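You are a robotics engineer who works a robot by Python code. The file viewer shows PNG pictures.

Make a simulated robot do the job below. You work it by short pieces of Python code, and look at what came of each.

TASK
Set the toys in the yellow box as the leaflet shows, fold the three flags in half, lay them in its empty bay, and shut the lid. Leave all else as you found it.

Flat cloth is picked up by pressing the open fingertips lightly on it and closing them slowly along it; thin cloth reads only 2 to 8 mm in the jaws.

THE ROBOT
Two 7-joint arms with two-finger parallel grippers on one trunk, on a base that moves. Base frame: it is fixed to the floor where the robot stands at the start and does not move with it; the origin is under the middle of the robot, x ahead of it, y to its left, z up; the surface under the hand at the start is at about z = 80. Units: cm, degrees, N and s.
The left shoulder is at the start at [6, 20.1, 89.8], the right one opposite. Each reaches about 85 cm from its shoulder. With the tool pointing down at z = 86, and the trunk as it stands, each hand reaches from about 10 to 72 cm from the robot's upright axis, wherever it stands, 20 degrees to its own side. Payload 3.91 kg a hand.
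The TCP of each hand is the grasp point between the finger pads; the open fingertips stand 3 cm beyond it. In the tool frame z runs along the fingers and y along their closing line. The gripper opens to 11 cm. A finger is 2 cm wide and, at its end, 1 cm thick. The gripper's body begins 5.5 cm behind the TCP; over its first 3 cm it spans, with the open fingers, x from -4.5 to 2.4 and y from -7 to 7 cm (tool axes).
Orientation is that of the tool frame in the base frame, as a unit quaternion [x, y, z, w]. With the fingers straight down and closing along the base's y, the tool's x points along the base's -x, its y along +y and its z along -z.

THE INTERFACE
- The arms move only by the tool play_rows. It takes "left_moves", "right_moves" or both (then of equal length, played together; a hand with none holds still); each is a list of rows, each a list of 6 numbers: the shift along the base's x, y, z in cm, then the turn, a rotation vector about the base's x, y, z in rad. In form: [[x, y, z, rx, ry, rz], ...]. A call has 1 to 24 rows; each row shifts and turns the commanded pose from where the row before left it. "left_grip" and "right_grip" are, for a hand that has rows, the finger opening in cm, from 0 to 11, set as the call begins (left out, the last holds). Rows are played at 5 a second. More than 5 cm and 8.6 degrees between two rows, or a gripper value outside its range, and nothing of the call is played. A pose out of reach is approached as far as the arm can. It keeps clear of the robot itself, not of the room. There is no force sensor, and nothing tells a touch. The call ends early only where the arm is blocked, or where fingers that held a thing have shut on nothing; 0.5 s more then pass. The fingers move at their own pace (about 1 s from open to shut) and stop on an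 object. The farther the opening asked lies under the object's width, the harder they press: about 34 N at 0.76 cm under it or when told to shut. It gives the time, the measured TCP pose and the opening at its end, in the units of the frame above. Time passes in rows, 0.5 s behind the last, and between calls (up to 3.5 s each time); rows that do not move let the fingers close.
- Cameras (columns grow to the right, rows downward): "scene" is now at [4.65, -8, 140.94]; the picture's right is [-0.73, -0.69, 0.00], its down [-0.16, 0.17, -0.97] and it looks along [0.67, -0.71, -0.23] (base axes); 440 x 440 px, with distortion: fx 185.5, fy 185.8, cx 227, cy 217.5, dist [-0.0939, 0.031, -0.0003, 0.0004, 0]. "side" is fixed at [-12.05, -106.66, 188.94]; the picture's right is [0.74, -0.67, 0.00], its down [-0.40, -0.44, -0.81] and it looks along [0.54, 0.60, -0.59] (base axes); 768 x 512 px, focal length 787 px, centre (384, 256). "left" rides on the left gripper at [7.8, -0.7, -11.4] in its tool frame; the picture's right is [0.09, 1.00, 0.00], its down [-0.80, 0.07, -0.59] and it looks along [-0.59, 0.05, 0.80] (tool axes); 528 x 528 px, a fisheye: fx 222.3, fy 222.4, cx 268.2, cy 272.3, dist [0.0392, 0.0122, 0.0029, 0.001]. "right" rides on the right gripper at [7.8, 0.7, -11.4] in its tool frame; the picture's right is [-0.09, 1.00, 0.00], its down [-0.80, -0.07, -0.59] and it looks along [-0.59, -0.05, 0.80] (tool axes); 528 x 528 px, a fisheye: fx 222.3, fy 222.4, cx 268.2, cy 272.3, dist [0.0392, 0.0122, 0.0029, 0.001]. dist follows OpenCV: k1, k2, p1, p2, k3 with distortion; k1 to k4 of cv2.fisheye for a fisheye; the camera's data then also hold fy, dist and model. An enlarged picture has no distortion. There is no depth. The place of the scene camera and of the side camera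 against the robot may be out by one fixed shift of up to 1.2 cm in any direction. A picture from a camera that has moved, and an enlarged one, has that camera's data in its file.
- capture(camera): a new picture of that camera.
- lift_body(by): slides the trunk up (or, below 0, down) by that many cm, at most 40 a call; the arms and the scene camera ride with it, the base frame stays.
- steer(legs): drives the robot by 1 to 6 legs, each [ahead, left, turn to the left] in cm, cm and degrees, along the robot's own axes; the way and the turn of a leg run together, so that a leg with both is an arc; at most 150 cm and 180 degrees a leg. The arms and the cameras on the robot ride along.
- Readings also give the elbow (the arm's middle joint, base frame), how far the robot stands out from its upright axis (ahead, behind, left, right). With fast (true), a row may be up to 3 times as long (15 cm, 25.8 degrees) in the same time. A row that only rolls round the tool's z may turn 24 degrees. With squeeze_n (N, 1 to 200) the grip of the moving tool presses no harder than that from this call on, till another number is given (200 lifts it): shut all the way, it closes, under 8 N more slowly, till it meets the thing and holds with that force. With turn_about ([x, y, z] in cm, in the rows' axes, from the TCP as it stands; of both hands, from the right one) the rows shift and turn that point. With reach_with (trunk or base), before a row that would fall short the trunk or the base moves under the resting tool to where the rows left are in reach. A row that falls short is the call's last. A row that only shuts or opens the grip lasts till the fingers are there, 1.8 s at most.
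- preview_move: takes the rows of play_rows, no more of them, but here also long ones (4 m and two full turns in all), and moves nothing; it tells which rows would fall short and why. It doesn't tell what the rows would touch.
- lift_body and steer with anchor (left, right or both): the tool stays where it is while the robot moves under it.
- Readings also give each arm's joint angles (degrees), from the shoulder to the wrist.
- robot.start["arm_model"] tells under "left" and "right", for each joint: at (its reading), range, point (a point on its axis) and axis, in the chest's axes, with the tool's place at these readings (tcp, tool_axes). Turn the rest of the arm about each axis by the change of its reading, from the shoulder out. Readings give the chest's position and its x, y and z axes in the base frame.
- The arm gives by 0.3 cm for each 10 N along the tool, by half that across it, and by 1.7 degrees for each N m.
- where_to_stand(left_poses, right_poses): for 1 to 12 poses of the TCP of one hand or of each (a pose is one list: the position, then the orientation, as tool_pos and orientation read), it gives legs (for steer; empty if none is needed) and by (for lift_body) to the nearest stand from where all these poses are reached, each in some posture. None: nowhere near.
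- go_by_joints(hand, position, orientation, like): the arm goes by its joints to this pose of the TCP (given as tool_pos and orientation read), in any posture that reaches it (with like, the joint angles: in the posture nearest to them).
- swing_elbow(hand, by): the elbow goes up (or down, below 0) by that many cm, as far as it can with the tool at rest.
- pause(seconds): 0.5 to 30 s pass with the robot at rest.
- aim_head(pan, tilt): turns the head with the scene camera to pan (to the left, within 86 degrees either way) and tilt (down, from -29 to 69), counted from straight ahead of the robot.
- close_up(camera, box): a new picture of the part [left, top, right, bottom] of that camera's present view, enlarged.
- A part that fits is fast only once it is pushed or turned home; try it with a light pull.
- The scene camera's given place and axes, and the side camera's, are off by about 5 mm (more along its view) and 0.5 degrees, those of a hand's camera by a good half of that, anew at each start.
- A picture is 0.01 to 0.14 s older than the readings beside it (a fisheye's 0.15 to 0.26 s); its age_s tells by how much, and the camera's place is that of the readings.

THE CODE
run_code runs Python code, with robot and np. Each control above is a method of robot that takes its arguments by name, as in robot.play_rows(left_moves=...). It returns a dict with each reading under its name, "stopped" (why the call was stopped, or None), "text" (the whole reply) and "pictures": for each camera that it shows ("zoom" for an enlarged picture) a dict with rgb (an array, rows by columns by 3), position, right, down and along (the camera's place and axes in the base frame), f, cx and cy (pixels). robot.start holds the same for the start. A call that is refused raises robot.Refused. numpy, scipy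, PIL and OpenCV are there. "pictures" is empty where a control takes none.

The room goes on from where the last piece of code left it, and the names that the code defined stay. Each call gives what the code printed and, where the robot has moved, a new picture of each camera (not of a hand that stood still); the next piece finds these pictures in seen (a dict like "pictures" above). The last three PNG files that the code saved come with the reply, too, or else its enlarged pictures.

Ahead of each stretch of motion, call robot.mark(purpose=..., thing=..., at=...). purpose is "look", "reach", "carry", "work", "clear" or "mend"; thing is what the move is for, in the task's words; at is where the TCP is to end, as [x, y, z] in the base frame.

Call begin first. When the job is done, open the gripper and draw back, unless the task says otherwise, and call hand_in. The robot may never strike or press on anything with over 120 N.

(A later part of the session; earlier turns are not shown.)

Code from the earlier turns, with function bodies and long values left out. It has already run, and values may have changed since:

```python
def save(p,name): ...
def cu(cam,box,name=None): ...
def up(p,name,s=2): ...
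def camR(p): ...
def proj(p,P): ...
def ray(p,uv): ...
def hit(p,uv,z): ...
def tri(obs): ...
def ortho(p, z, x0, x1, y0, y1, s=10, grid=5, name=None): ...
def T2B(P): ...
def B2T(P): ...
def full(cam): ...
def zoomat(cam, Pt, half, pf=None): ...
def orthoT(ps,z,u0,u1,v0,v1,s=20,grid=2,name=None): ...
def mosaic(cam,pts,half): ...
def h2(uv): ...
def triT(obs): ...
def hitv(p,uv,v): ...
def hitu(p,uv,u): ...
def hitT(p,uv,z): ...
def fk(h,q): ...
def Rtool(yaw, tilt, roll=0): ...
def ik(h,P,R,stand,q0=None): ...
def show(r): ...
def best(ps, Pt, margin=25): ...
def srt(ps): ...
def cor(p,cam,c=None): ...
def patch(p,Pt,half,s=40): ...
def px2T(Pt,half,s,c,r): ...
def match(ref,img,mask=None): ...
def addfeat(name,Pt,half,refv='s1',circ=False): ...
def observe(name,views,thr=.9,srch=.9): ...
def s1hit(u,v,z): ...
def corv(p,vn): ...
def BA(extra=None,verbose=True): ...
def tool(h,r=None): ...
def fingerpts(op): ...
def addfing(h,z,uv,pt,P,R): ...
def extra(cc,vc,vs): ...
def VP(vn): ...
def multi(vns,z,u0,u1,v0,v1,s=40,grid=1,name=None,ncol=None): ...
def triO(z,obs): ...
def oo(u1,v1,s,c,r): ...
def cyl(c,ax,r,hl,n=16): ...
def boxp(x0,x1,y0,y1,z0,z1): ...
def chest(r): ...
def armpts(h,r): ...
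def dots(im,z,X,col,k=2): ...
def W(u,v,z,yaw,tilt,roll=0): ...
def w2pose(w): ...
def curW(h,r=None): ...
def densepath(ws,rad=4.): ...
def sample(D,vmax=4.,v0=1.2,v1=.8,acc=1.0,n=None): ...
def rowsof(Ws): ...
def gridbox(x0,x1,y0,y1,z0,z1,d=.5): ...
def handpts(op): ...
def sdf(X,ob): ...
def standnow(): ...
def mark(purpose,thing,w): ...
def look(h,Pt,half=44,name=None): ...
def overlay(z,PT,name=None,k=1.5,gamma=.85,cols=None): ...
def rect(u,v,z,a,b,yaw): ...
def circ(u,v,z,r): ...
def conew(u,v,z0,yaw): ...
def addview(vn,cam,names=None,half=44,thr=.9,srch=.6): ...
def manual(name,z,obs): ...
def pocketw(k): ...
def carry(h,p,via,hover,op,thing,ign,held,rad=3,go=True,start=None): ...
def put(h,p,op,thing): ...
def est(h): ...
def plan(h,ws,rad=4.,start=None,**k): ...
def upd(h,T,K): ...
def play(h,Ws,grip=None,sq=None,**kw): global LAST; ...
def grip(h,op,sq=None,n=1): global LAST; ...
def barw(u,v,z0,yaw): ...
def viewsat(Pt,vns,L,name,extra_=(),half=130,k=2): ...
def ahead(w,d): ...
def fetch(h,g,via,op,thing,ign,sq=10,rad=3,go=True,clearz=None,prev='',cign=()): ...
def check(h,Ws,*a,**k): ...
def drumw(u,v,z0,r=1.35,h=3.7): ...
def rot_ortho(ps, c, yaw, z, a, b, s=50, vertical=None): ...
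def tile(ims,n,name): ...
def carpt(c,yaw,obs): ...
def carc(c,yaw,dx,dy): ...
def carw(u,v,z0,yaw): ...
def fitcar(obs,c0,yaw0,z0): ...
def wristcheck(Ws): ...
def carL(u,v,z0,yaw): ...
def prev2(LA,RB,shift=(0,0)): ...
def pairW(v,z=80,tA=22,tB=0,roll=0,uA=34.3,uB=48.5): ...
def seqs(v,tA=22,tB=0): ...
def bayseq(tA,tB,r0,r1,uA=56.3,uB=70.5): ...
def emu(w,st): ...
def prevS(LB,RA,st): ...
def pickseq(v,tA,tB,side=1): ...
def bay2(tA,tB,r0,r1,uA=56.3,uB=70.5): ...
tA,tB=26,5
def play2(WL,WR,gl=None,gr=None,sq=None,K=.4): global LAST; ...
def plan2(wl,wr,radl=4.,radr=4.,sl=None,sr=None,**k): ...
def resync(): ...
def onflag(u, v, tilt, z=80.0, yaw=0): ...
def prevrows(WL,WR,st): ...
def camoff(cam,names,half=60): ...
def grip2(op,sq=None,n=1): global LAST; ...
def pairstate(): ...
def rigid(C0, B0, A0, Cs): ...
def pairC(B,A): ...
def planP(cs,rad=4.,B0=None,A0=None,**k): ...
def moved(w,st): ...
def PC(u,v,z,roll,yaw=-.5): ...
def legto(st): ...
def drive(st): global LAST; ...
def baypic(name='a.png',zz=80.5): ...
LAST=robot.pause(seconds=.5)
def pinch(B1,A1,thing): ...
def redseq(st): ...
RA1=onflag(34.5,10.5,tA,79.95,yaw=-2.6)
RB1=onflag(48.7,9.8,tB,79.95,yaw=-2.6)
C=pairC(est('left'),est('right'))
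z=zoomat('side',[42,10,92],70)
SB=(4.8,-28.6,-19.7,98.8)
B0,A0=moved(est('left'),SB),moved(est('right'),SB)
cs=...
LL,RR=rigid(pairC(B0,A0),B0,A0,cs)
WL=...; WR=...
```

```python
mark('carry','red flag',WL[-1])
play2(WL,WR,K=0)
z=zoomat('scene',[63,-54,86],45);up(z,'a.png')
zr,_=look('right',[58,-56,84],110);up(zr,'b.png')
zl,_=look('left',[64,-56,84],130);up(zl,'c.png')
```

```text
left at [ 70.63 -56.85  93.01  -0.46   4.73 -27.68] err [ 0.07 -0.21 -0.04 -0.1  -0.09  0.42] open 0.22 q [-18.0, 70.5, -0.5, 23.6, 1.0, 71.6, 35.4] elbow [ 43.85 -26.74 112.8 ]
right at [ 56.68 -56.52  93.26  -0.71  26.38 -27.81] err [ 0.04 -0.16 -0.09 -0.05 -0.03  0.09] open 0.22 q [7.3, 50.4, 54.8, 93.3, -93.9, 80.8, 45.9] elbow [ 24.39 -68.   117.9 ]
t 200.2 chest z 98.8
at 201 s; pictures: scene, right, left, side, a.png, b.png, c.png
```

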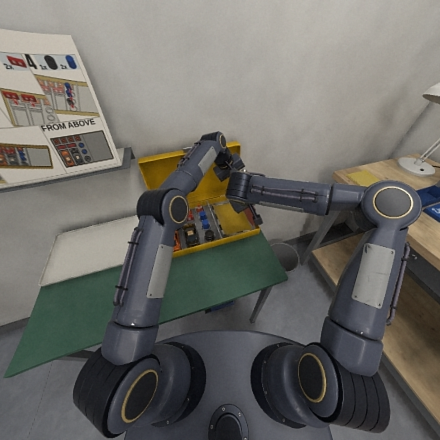

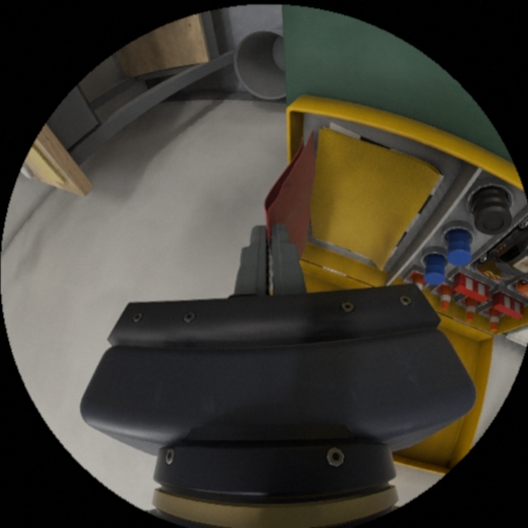

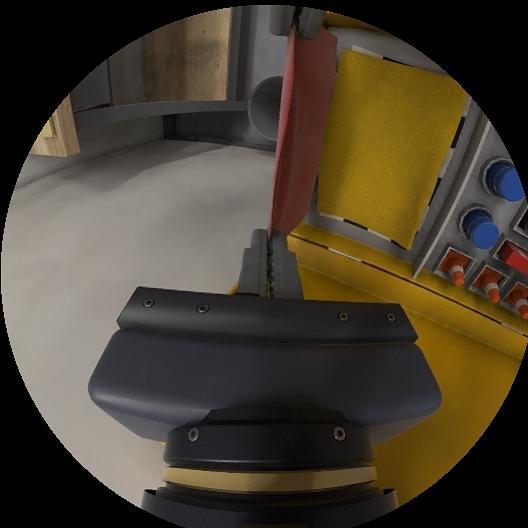

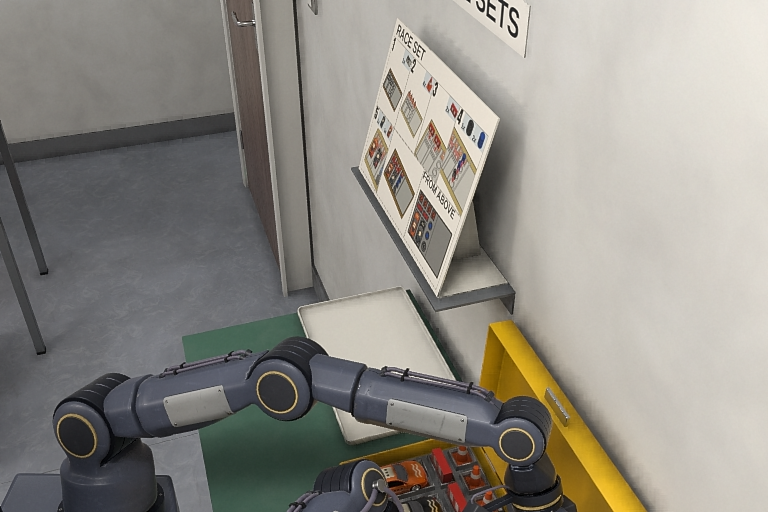

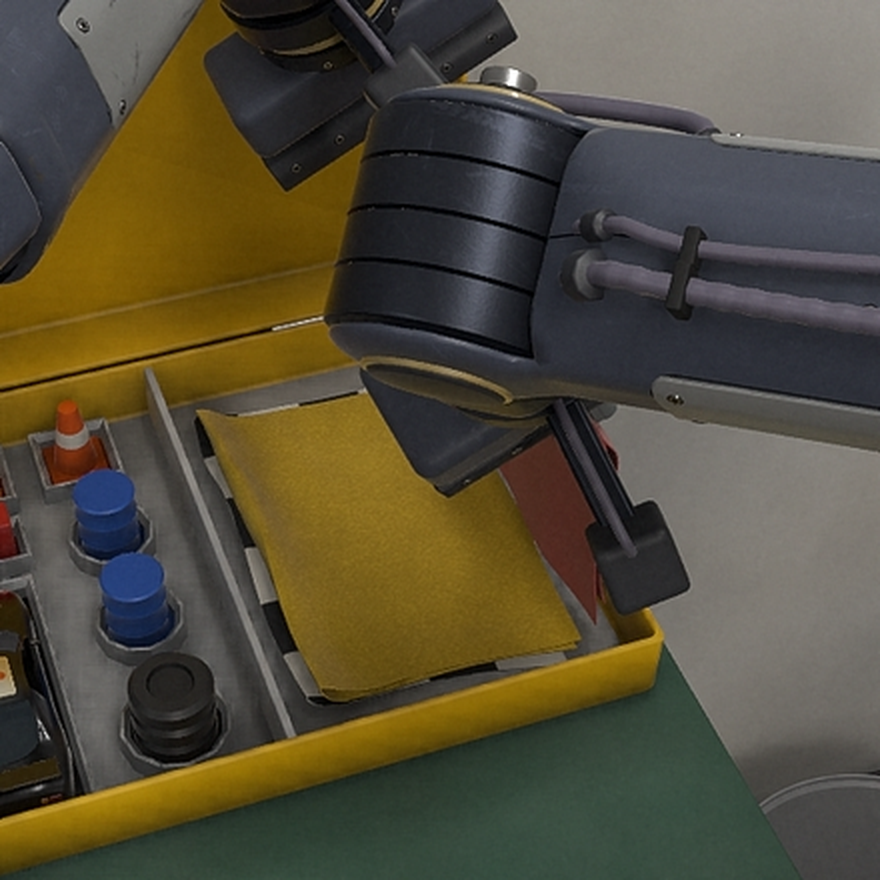

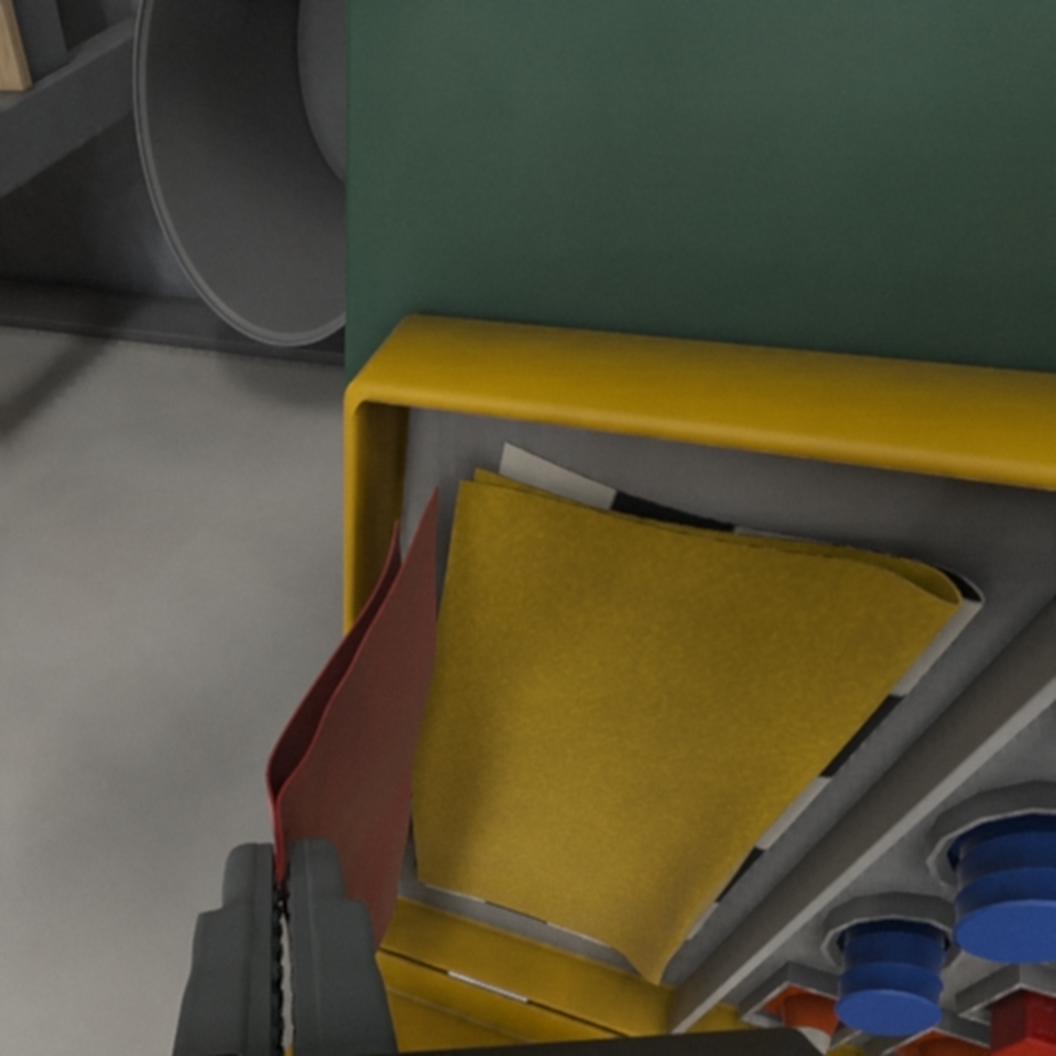

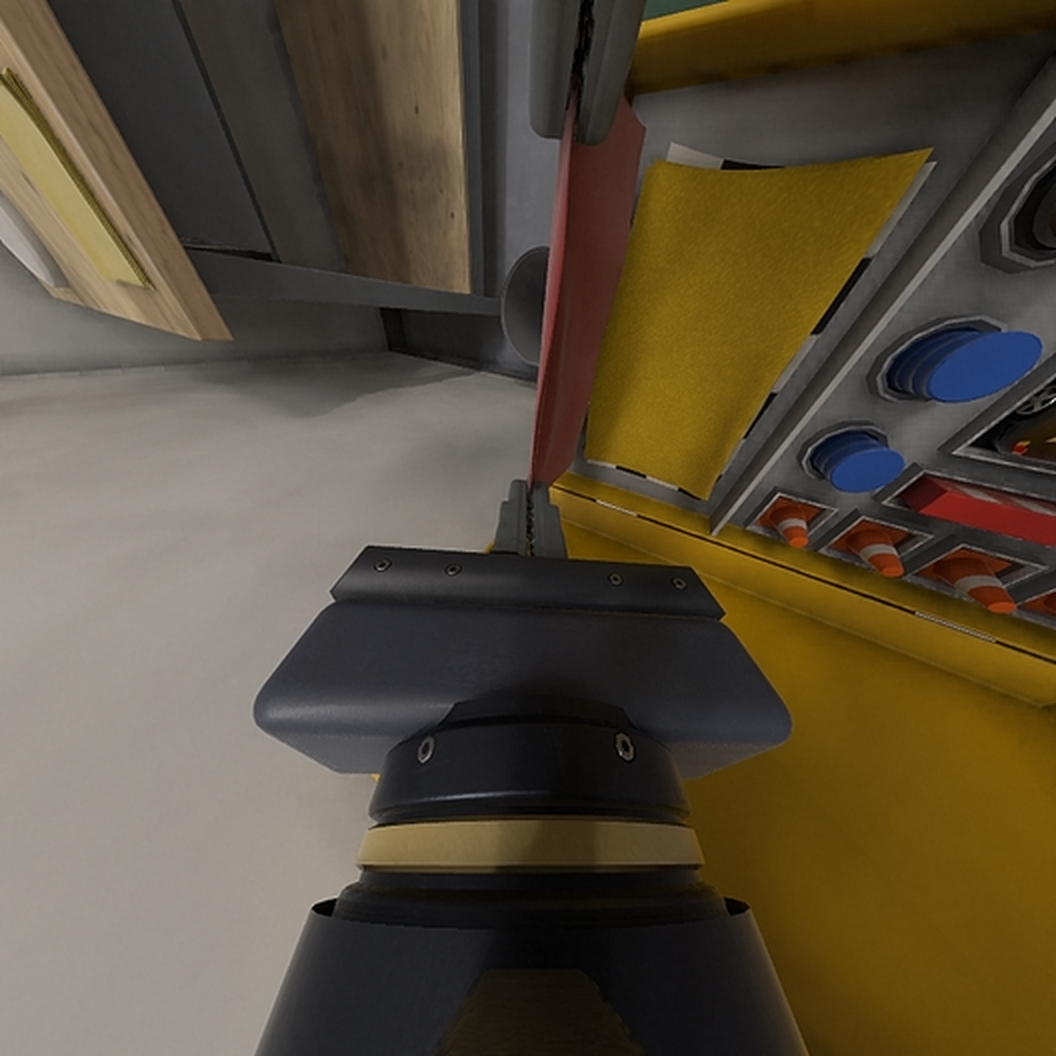

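```python
WL,WR=planP([PC(63.7,-55.9,91.3,-28.5),PC(63.7,-51.4,87.2,-30),PC(63.7,-47.0,83.4,-30)],rad=[1,3],vmax=1.2,v0=.6,v1=.5)
print(len(WL));print(robot.preview_move(left_moves=rowsof(WL),right_moves=rowsof(WR))['text'])
check('left',WL,0.2);check('right',WR,0.2)
mark('work','red flag',WL[-1])
play2(WL,WR,K=0)
zr,_=look('right',[58,-52,81],120);up(zr,'b.png')
zl,_=look('left',[64,-52,81],140);up(zl,'c.png')
```

```text
13
every row is in reach
rows 36 ik err 0.0 q [-5. 60.  3. 58.  4. 47. 23.] {}
rows 36 ik err 0.0 q [  -5.   66.   47.   93. -103.   84.   63.] {}
left at [ 70.66 -47.17  83.23   0.19   4.69 -29.96] err [-0.01 -0.1  -0.02 -0.11 -0.13  0.14] open 0.22 q [-5.4, 59.4, 2.8, 58.0, 3.7, 47.5, 22.7] elbow [ 45.46 -18.09 115.9 ]
right at [ 56.72 -47.03  83.51  -0.01  26.49 -29.94] err [-0.02 -0.1  -0.04 -0.01  0.08 -0.04] open 0.22 q [-4.8, 65.7, 47.2, 93.8, -103.2, 83.7, 62.7] elbow [ 31.72 -62.01 112.8 ]
t 203.9 chest z 98.79
at 204 s; pictures: scene, right, left, side, b.png, c.png
```

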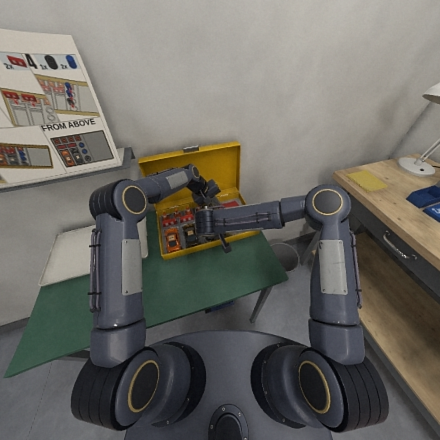

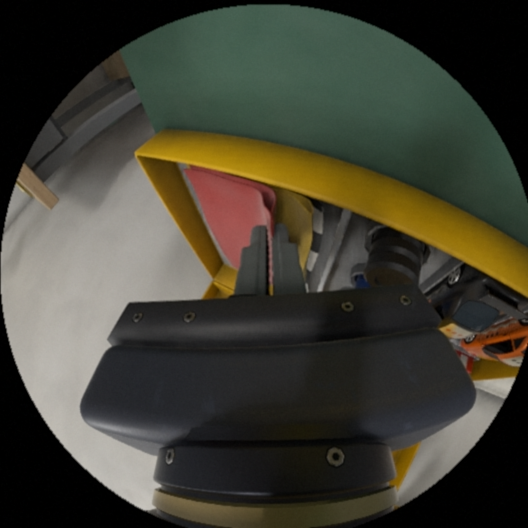

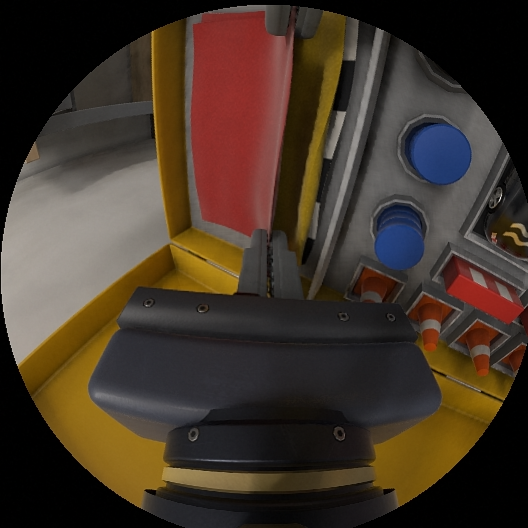

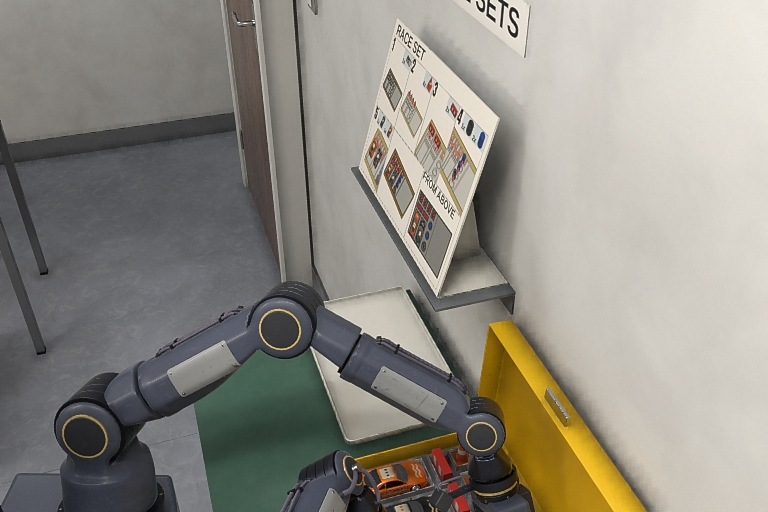

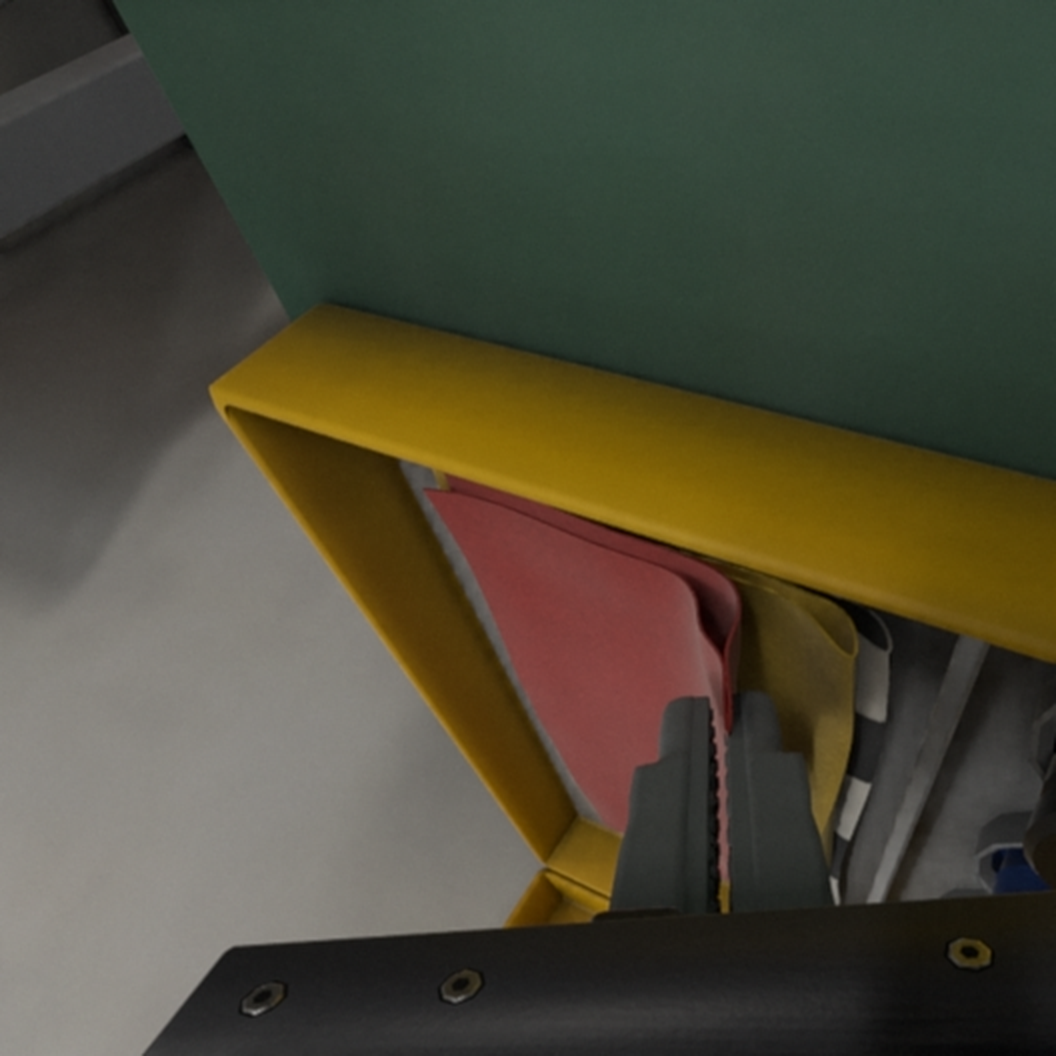

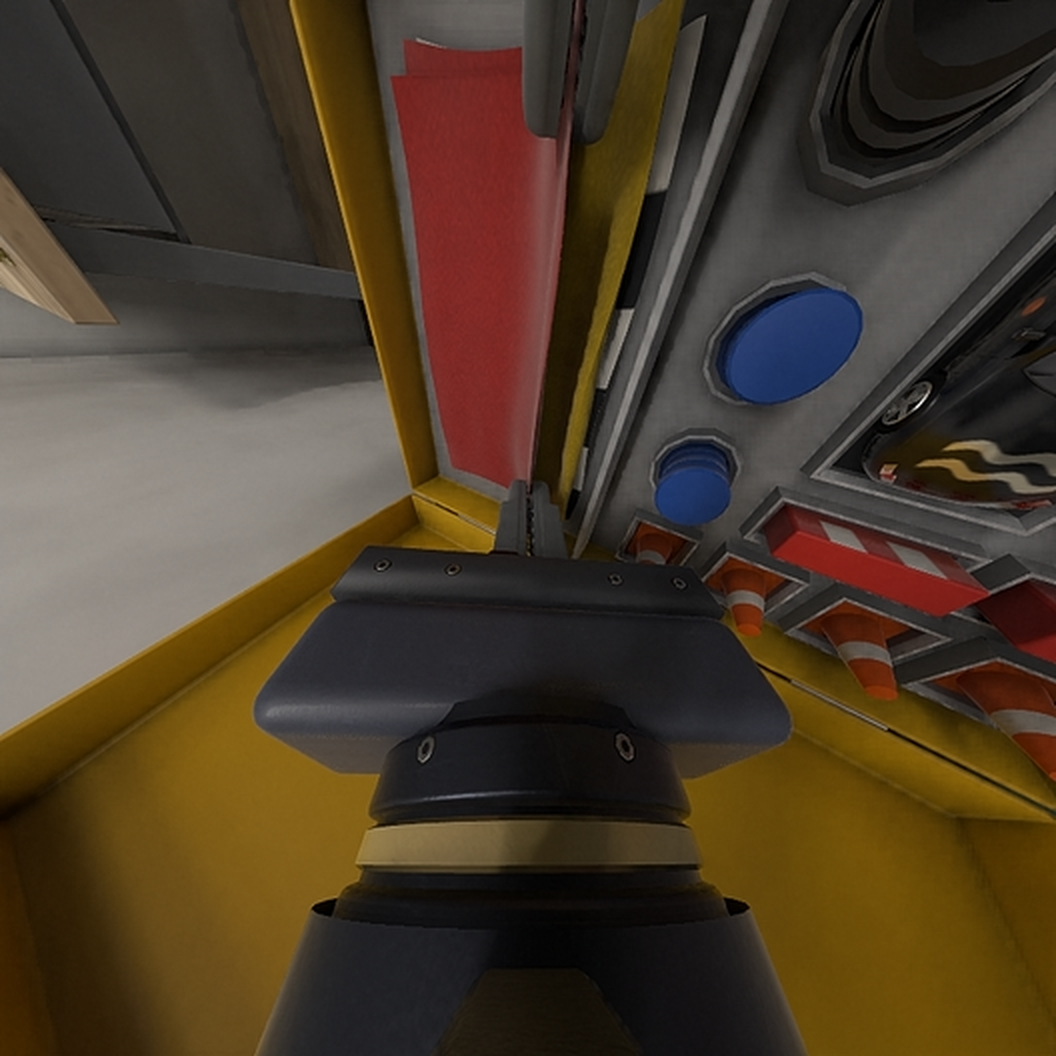

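```python
C=pairC(est('left'),est('right'))
WL,WR=planP([C+[0,1.9,3.2,0,0,0],C+[-1,2.3,7.5,0,0,12]],rad=2,vmax=1.8,v0=.6,v1=.8)
mark('clear','red flag',WL[-1])
grip2(2.0)
play2(WL,WR,K=0)
baypic(zz=81.)
zr,_=look('right',[60,-50,81],110);up(zr,'b.png')
zl,_=look('left',[64,-40,81],170);up(zl,'c.png')
```

```text
open 2.01 2.01 None dev [ 0.   -0.09  0.   -0.08 -0.25  0.11] [-0.03 -0.07 -0.02 -0.01  0.08 -0.04] t 204.6
left at [ 69.69 -44.78  90.76   0.08   4.99 -17.8 ] err [ 0.03 -0.04  0.01 -0.22  0.17  0.3 ] open 2.01 q [-14.2, 54.4, -4.6, 52.0, -3.4, 64.1, 31.5] elbow [ 42.3  -20.11 119.6 ]
right at [ 55.7  -44.75  91.05   0.17  26.23 -18.08] err [-0.03 -0.08  0.    0.17 -0.17 -0.18] open 2.01 q [-1.4, 57.8, 58.1, 93.1, -91.5, 82.4, 58.1] elbow [ 28.67 -64.3  116.  ]
t 206.5 chest z 98.84
at 206 s; pictures: scene, right, left, side, a.png, b.png, c.png
```

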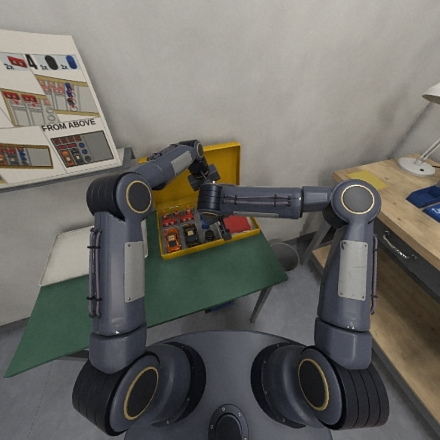

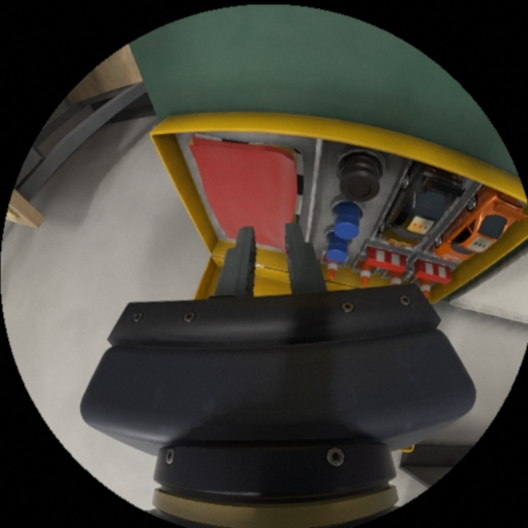

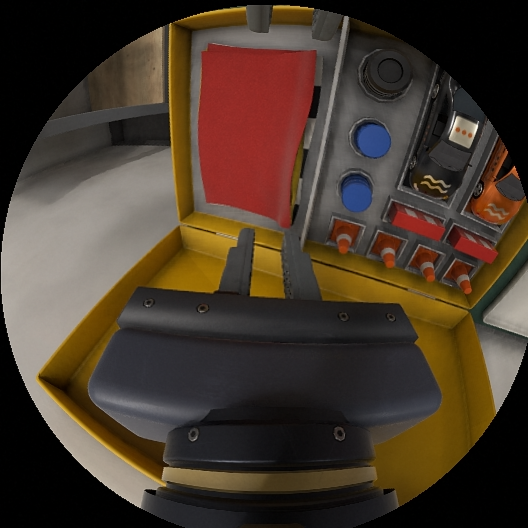

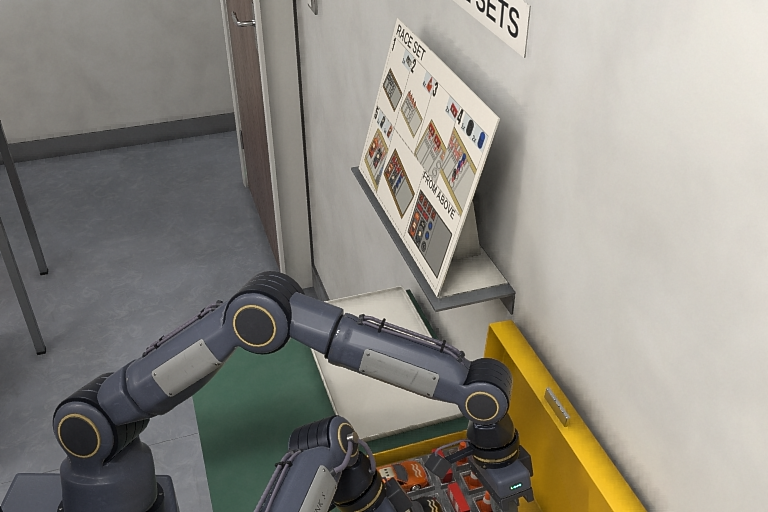

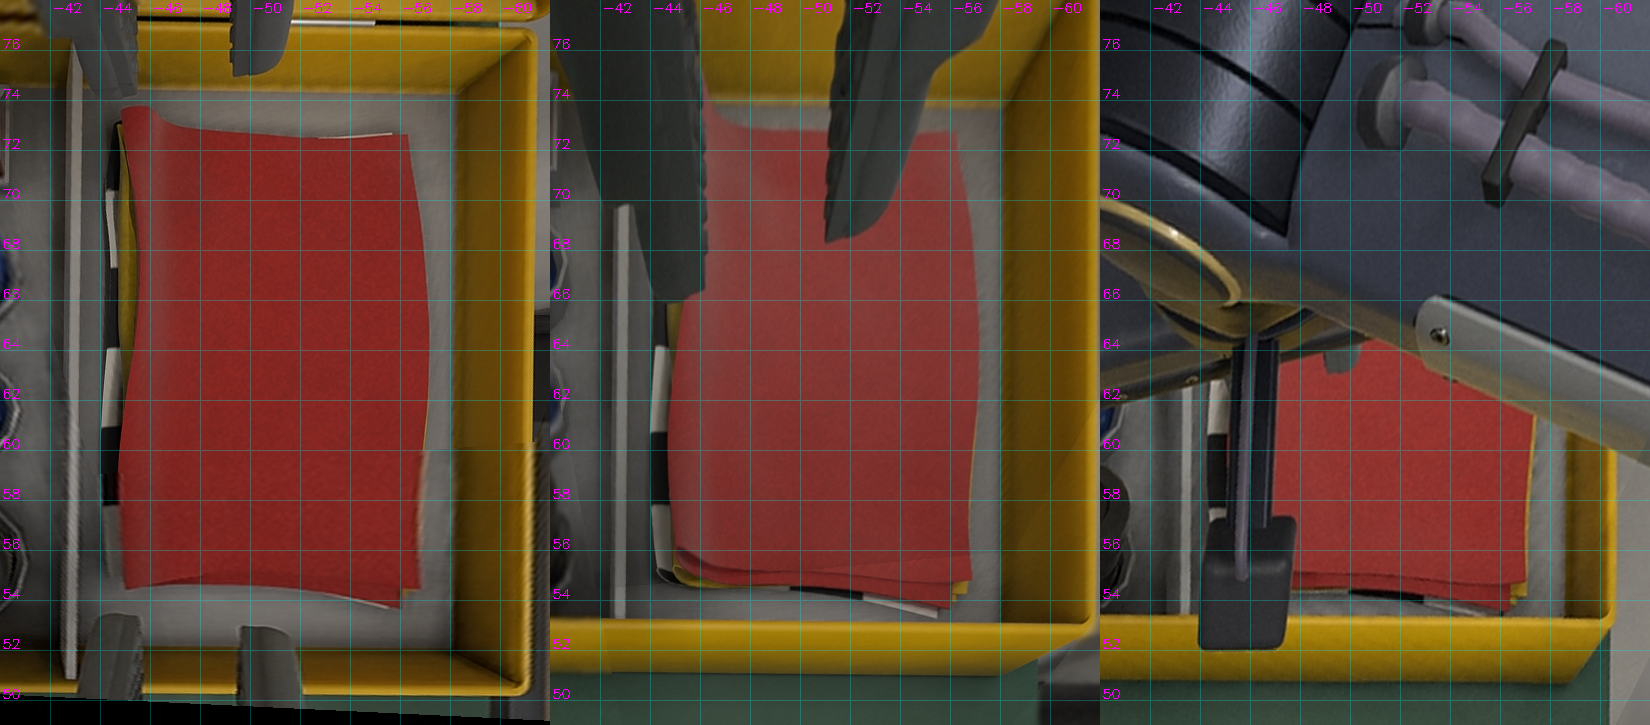

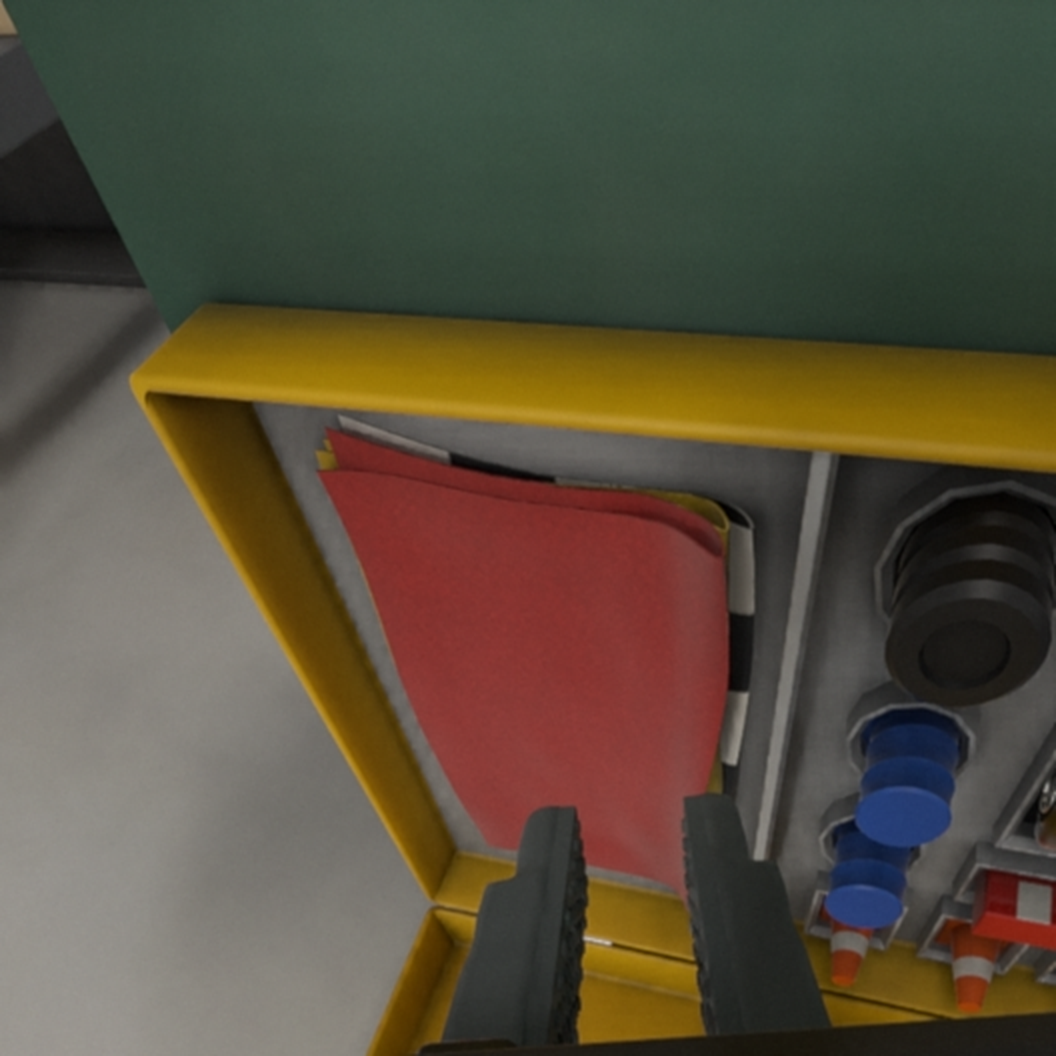

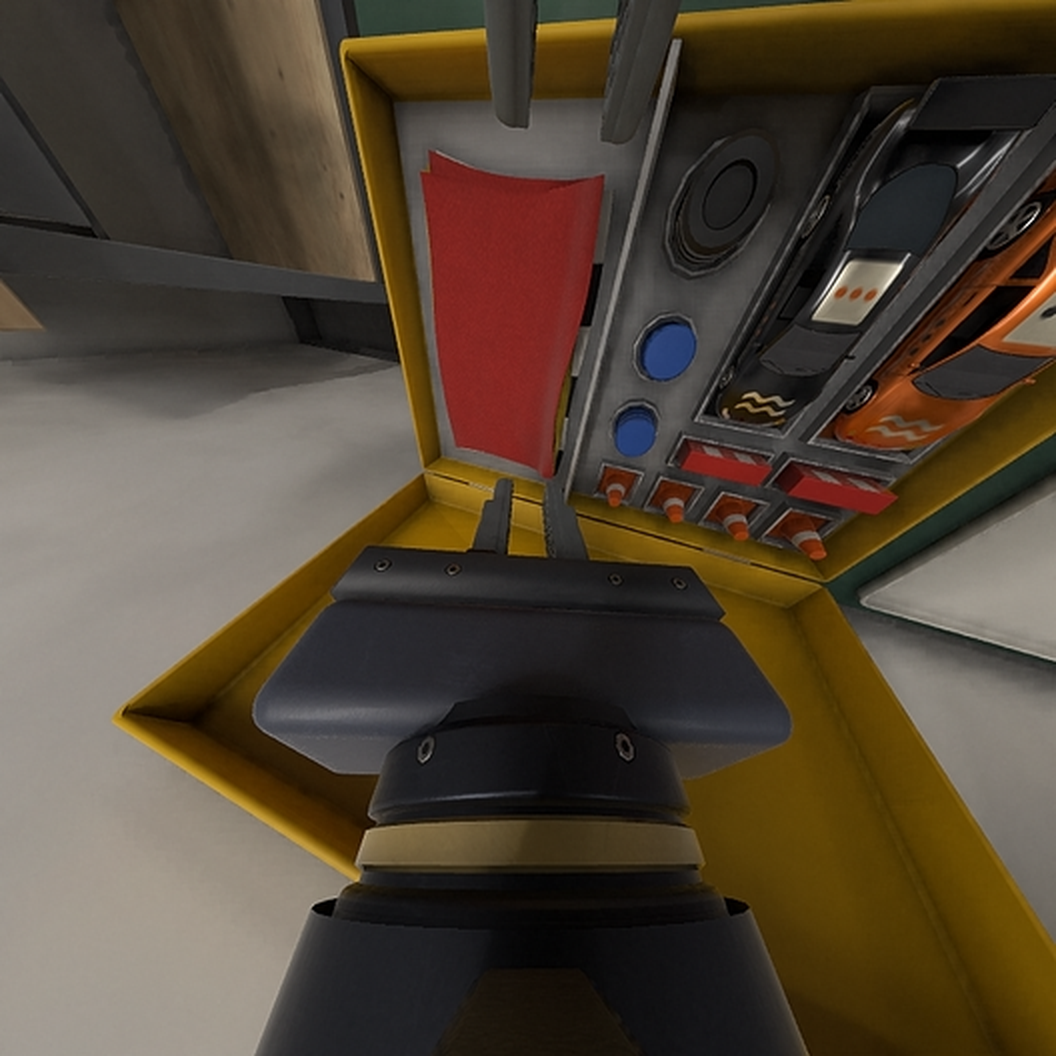

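```python
zl,_=look('left',[70,-45.5,82],45);up(zl,'a.png')
zr,_=look('right',[64,-45.5,82],60);up(zr,'b.png')
zs=zoomat('scene',[66,-45.5,82],22);up(zs,'c.png')
```

```text
at 206 s; pictures: a.png, b.png, c.png
```

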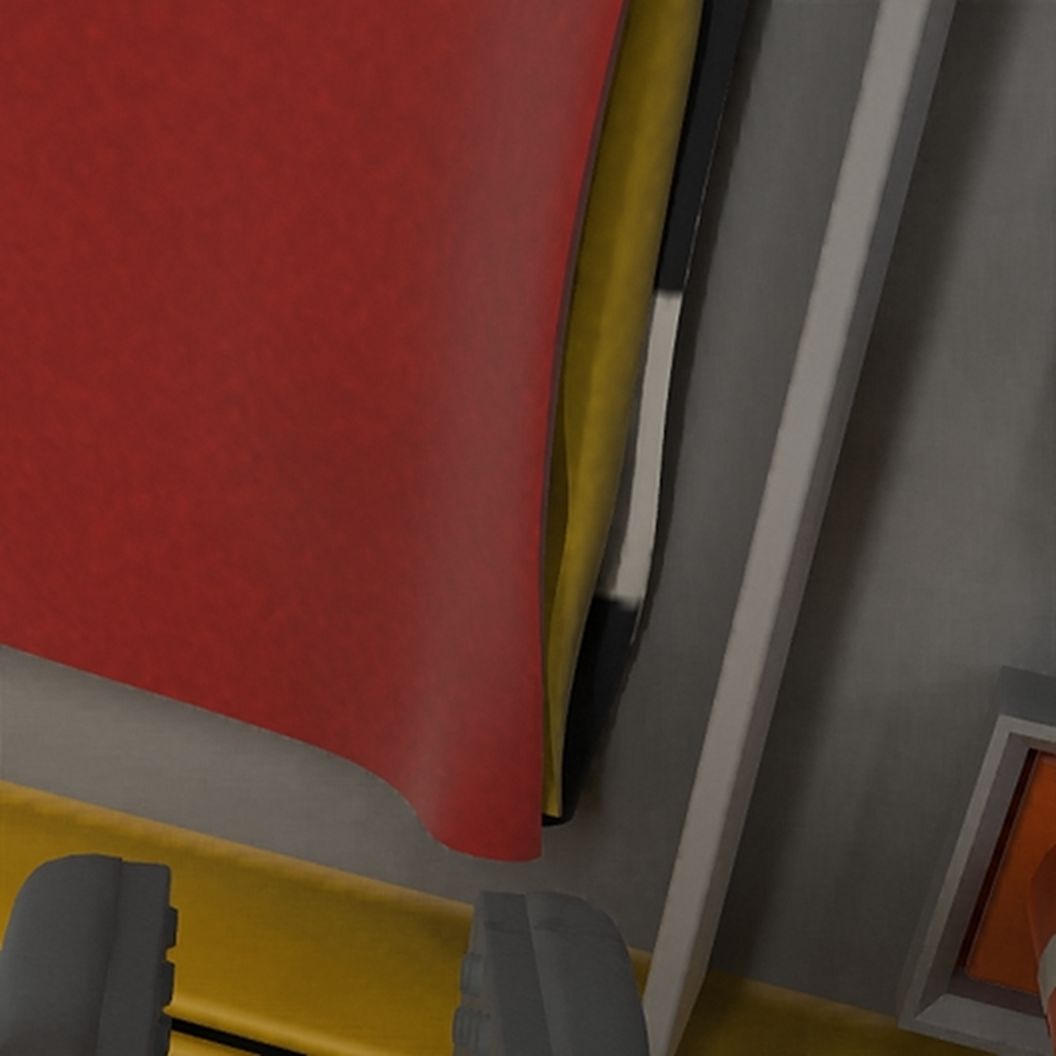

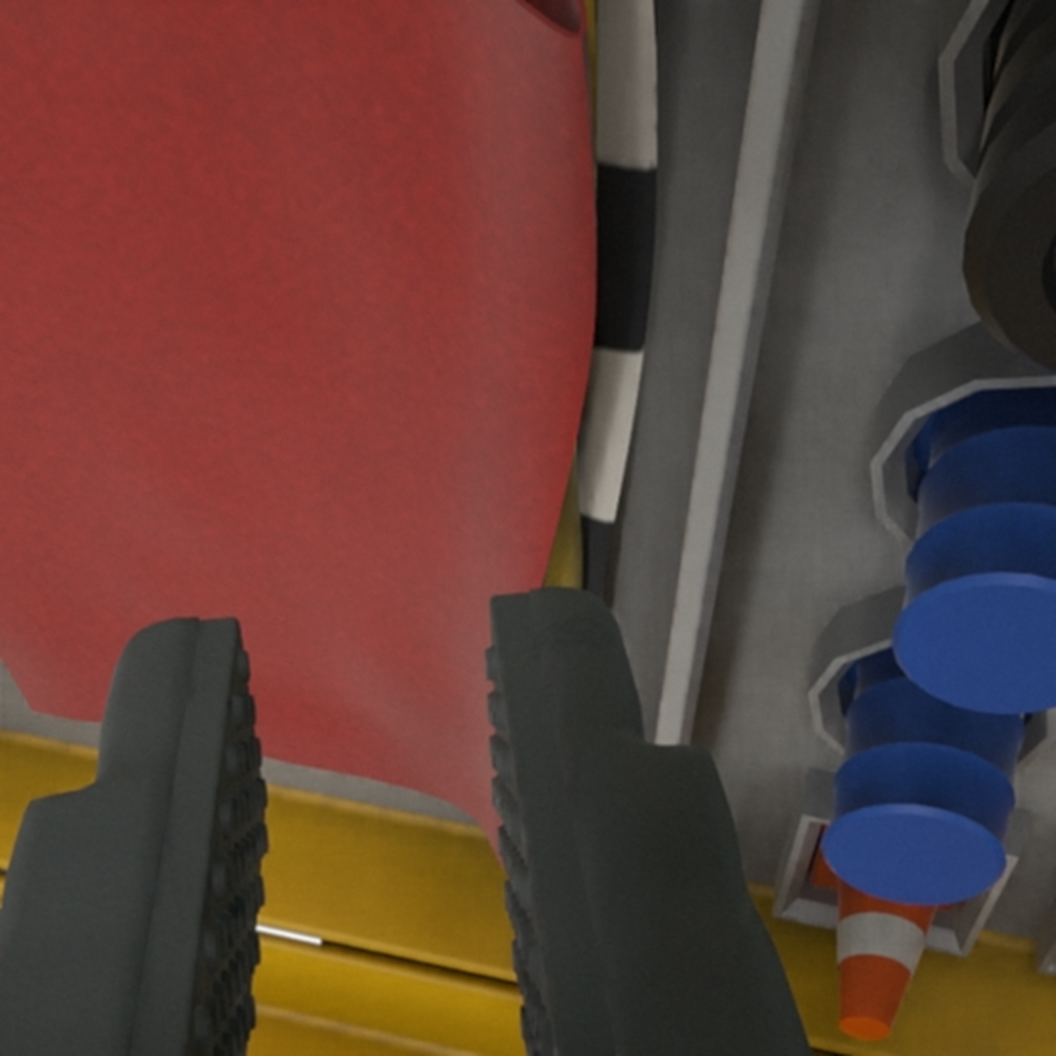

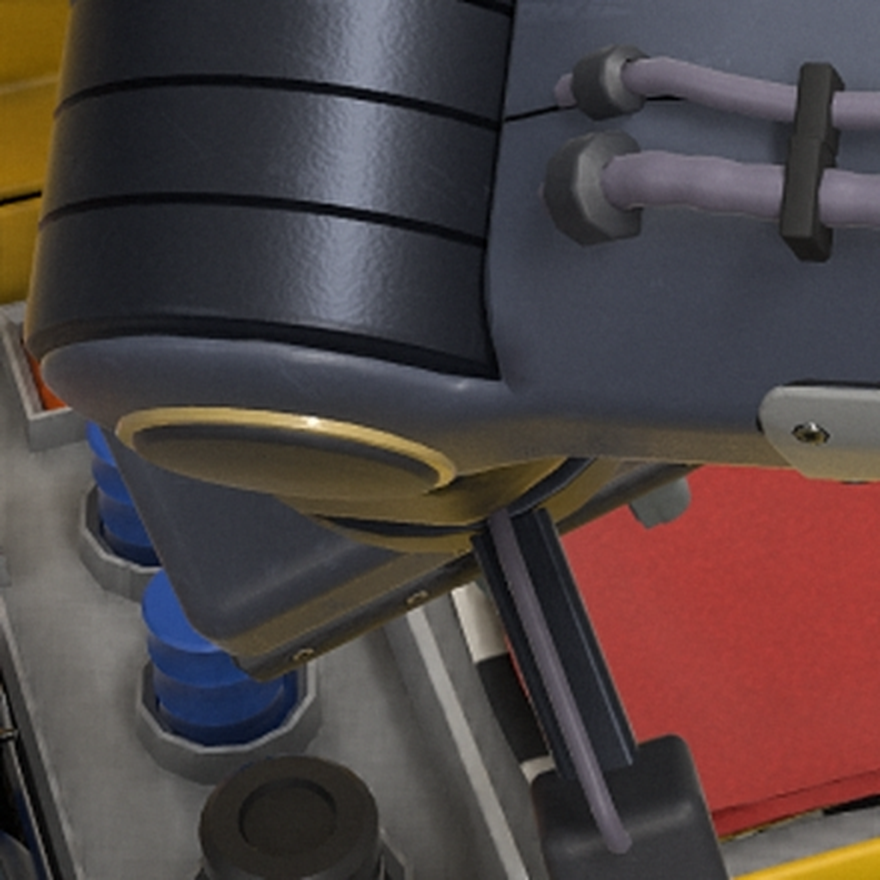

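```python
for u in(72.5,72.8,73.1):
    print(u,hitu(zl,(530/2,860/2),u),hitu(zl,(555/2,817/2),u),hitu(zl,(560/2,826/2),u),hitu(zl,(340/2,755/2),u))
print(B2T(zl['position']))
z1=zoomat('side',[77.8,-39.5,107.5],40);up(z1,'a.png',1)
z2=zoomat('scene',[77.8,-39.5,107.5],16);up(z2,'b.png')
z3=zoomat('scene',[51.3,-39.5,82],20);up(z3,'c.png')
```

```text
72.5 [ 72.5  -44.6   83.03] [ 72.5  -44.57  82.01] [ 72.5  -44.47  82.17] [ 72.5  -47.11  81.79]
72.8 [ 72.8  -44.68  82.51] [ 72.8  -44.65  81.45] [ 72.8  -44.55  81.63] [ 72.8  -47.26  81.23]
73.1 [ 73.1  -44.76  81.98] [ 73.1  -44.73  80.9 ] [ 73.1  -44.63  81.08] [ 73.1  -47.4   80.67]
[ 60.42 -41.25 104.26]
at 206 s; pictures: a.png, b.png, c.png
```

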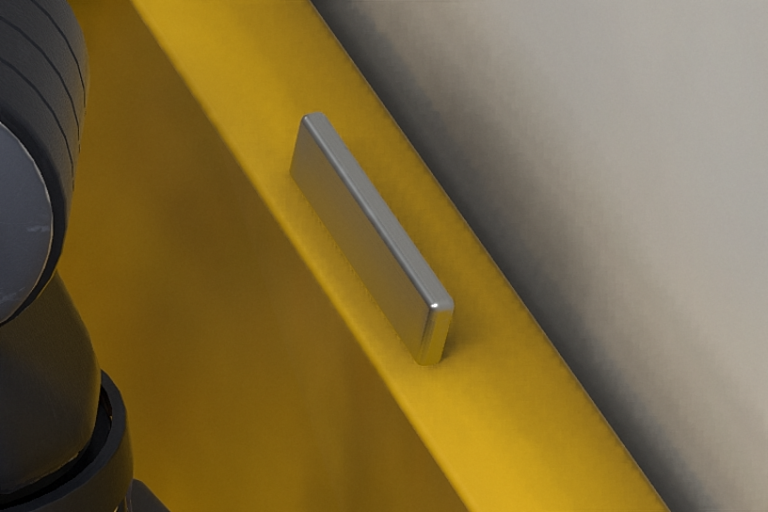

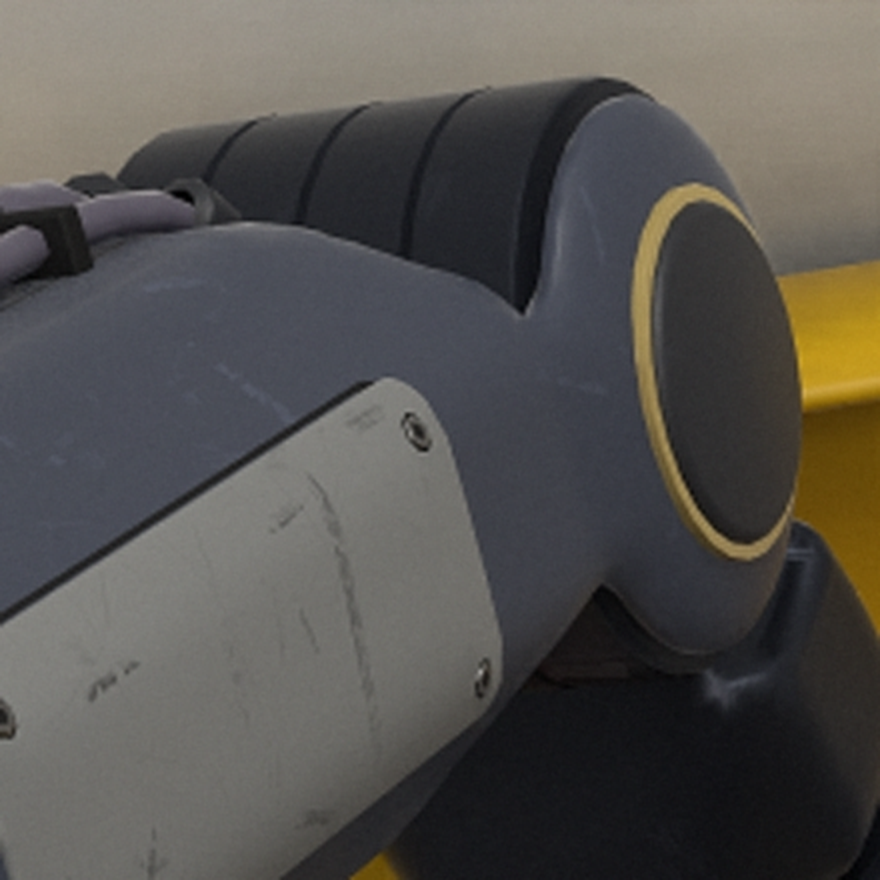

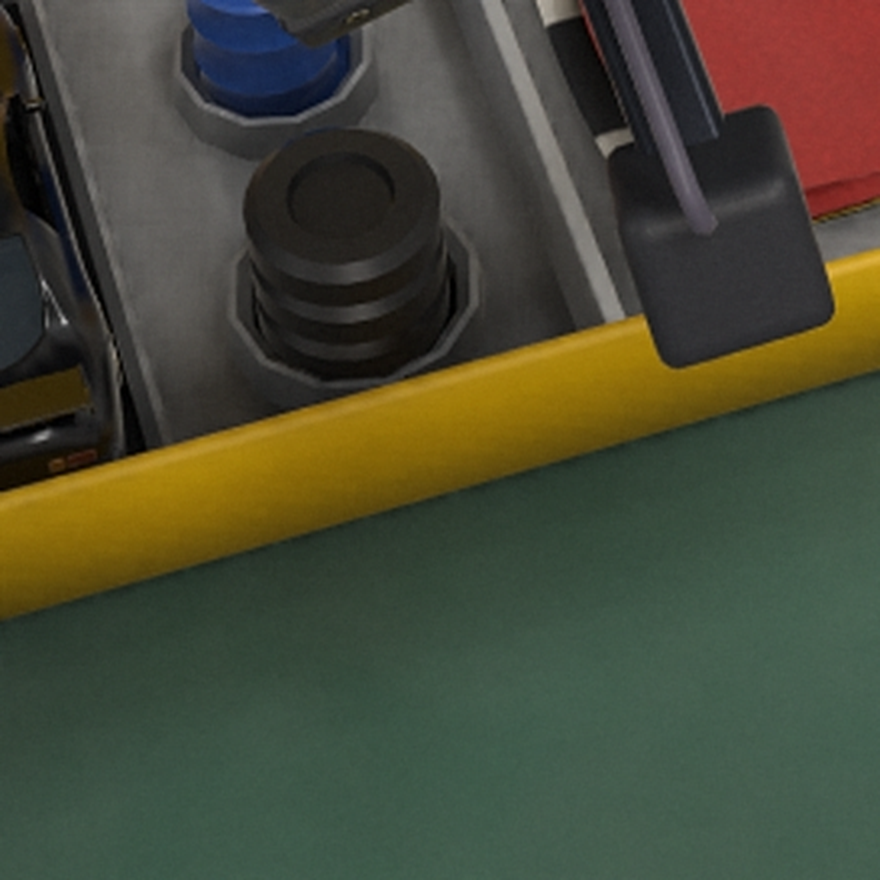

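```python
hl,_=look('left',[75.5,-54,83.4],40);up(hl,'a.png')
hr,_=look('right',[75.5,-54,83.4],30);up(hr,'b.png')
cl,_=look('left',[77,-60,107],30);up(cl,'c.png')
```

```text
at 206 s; pictures: a.png, b.png, c.png
```

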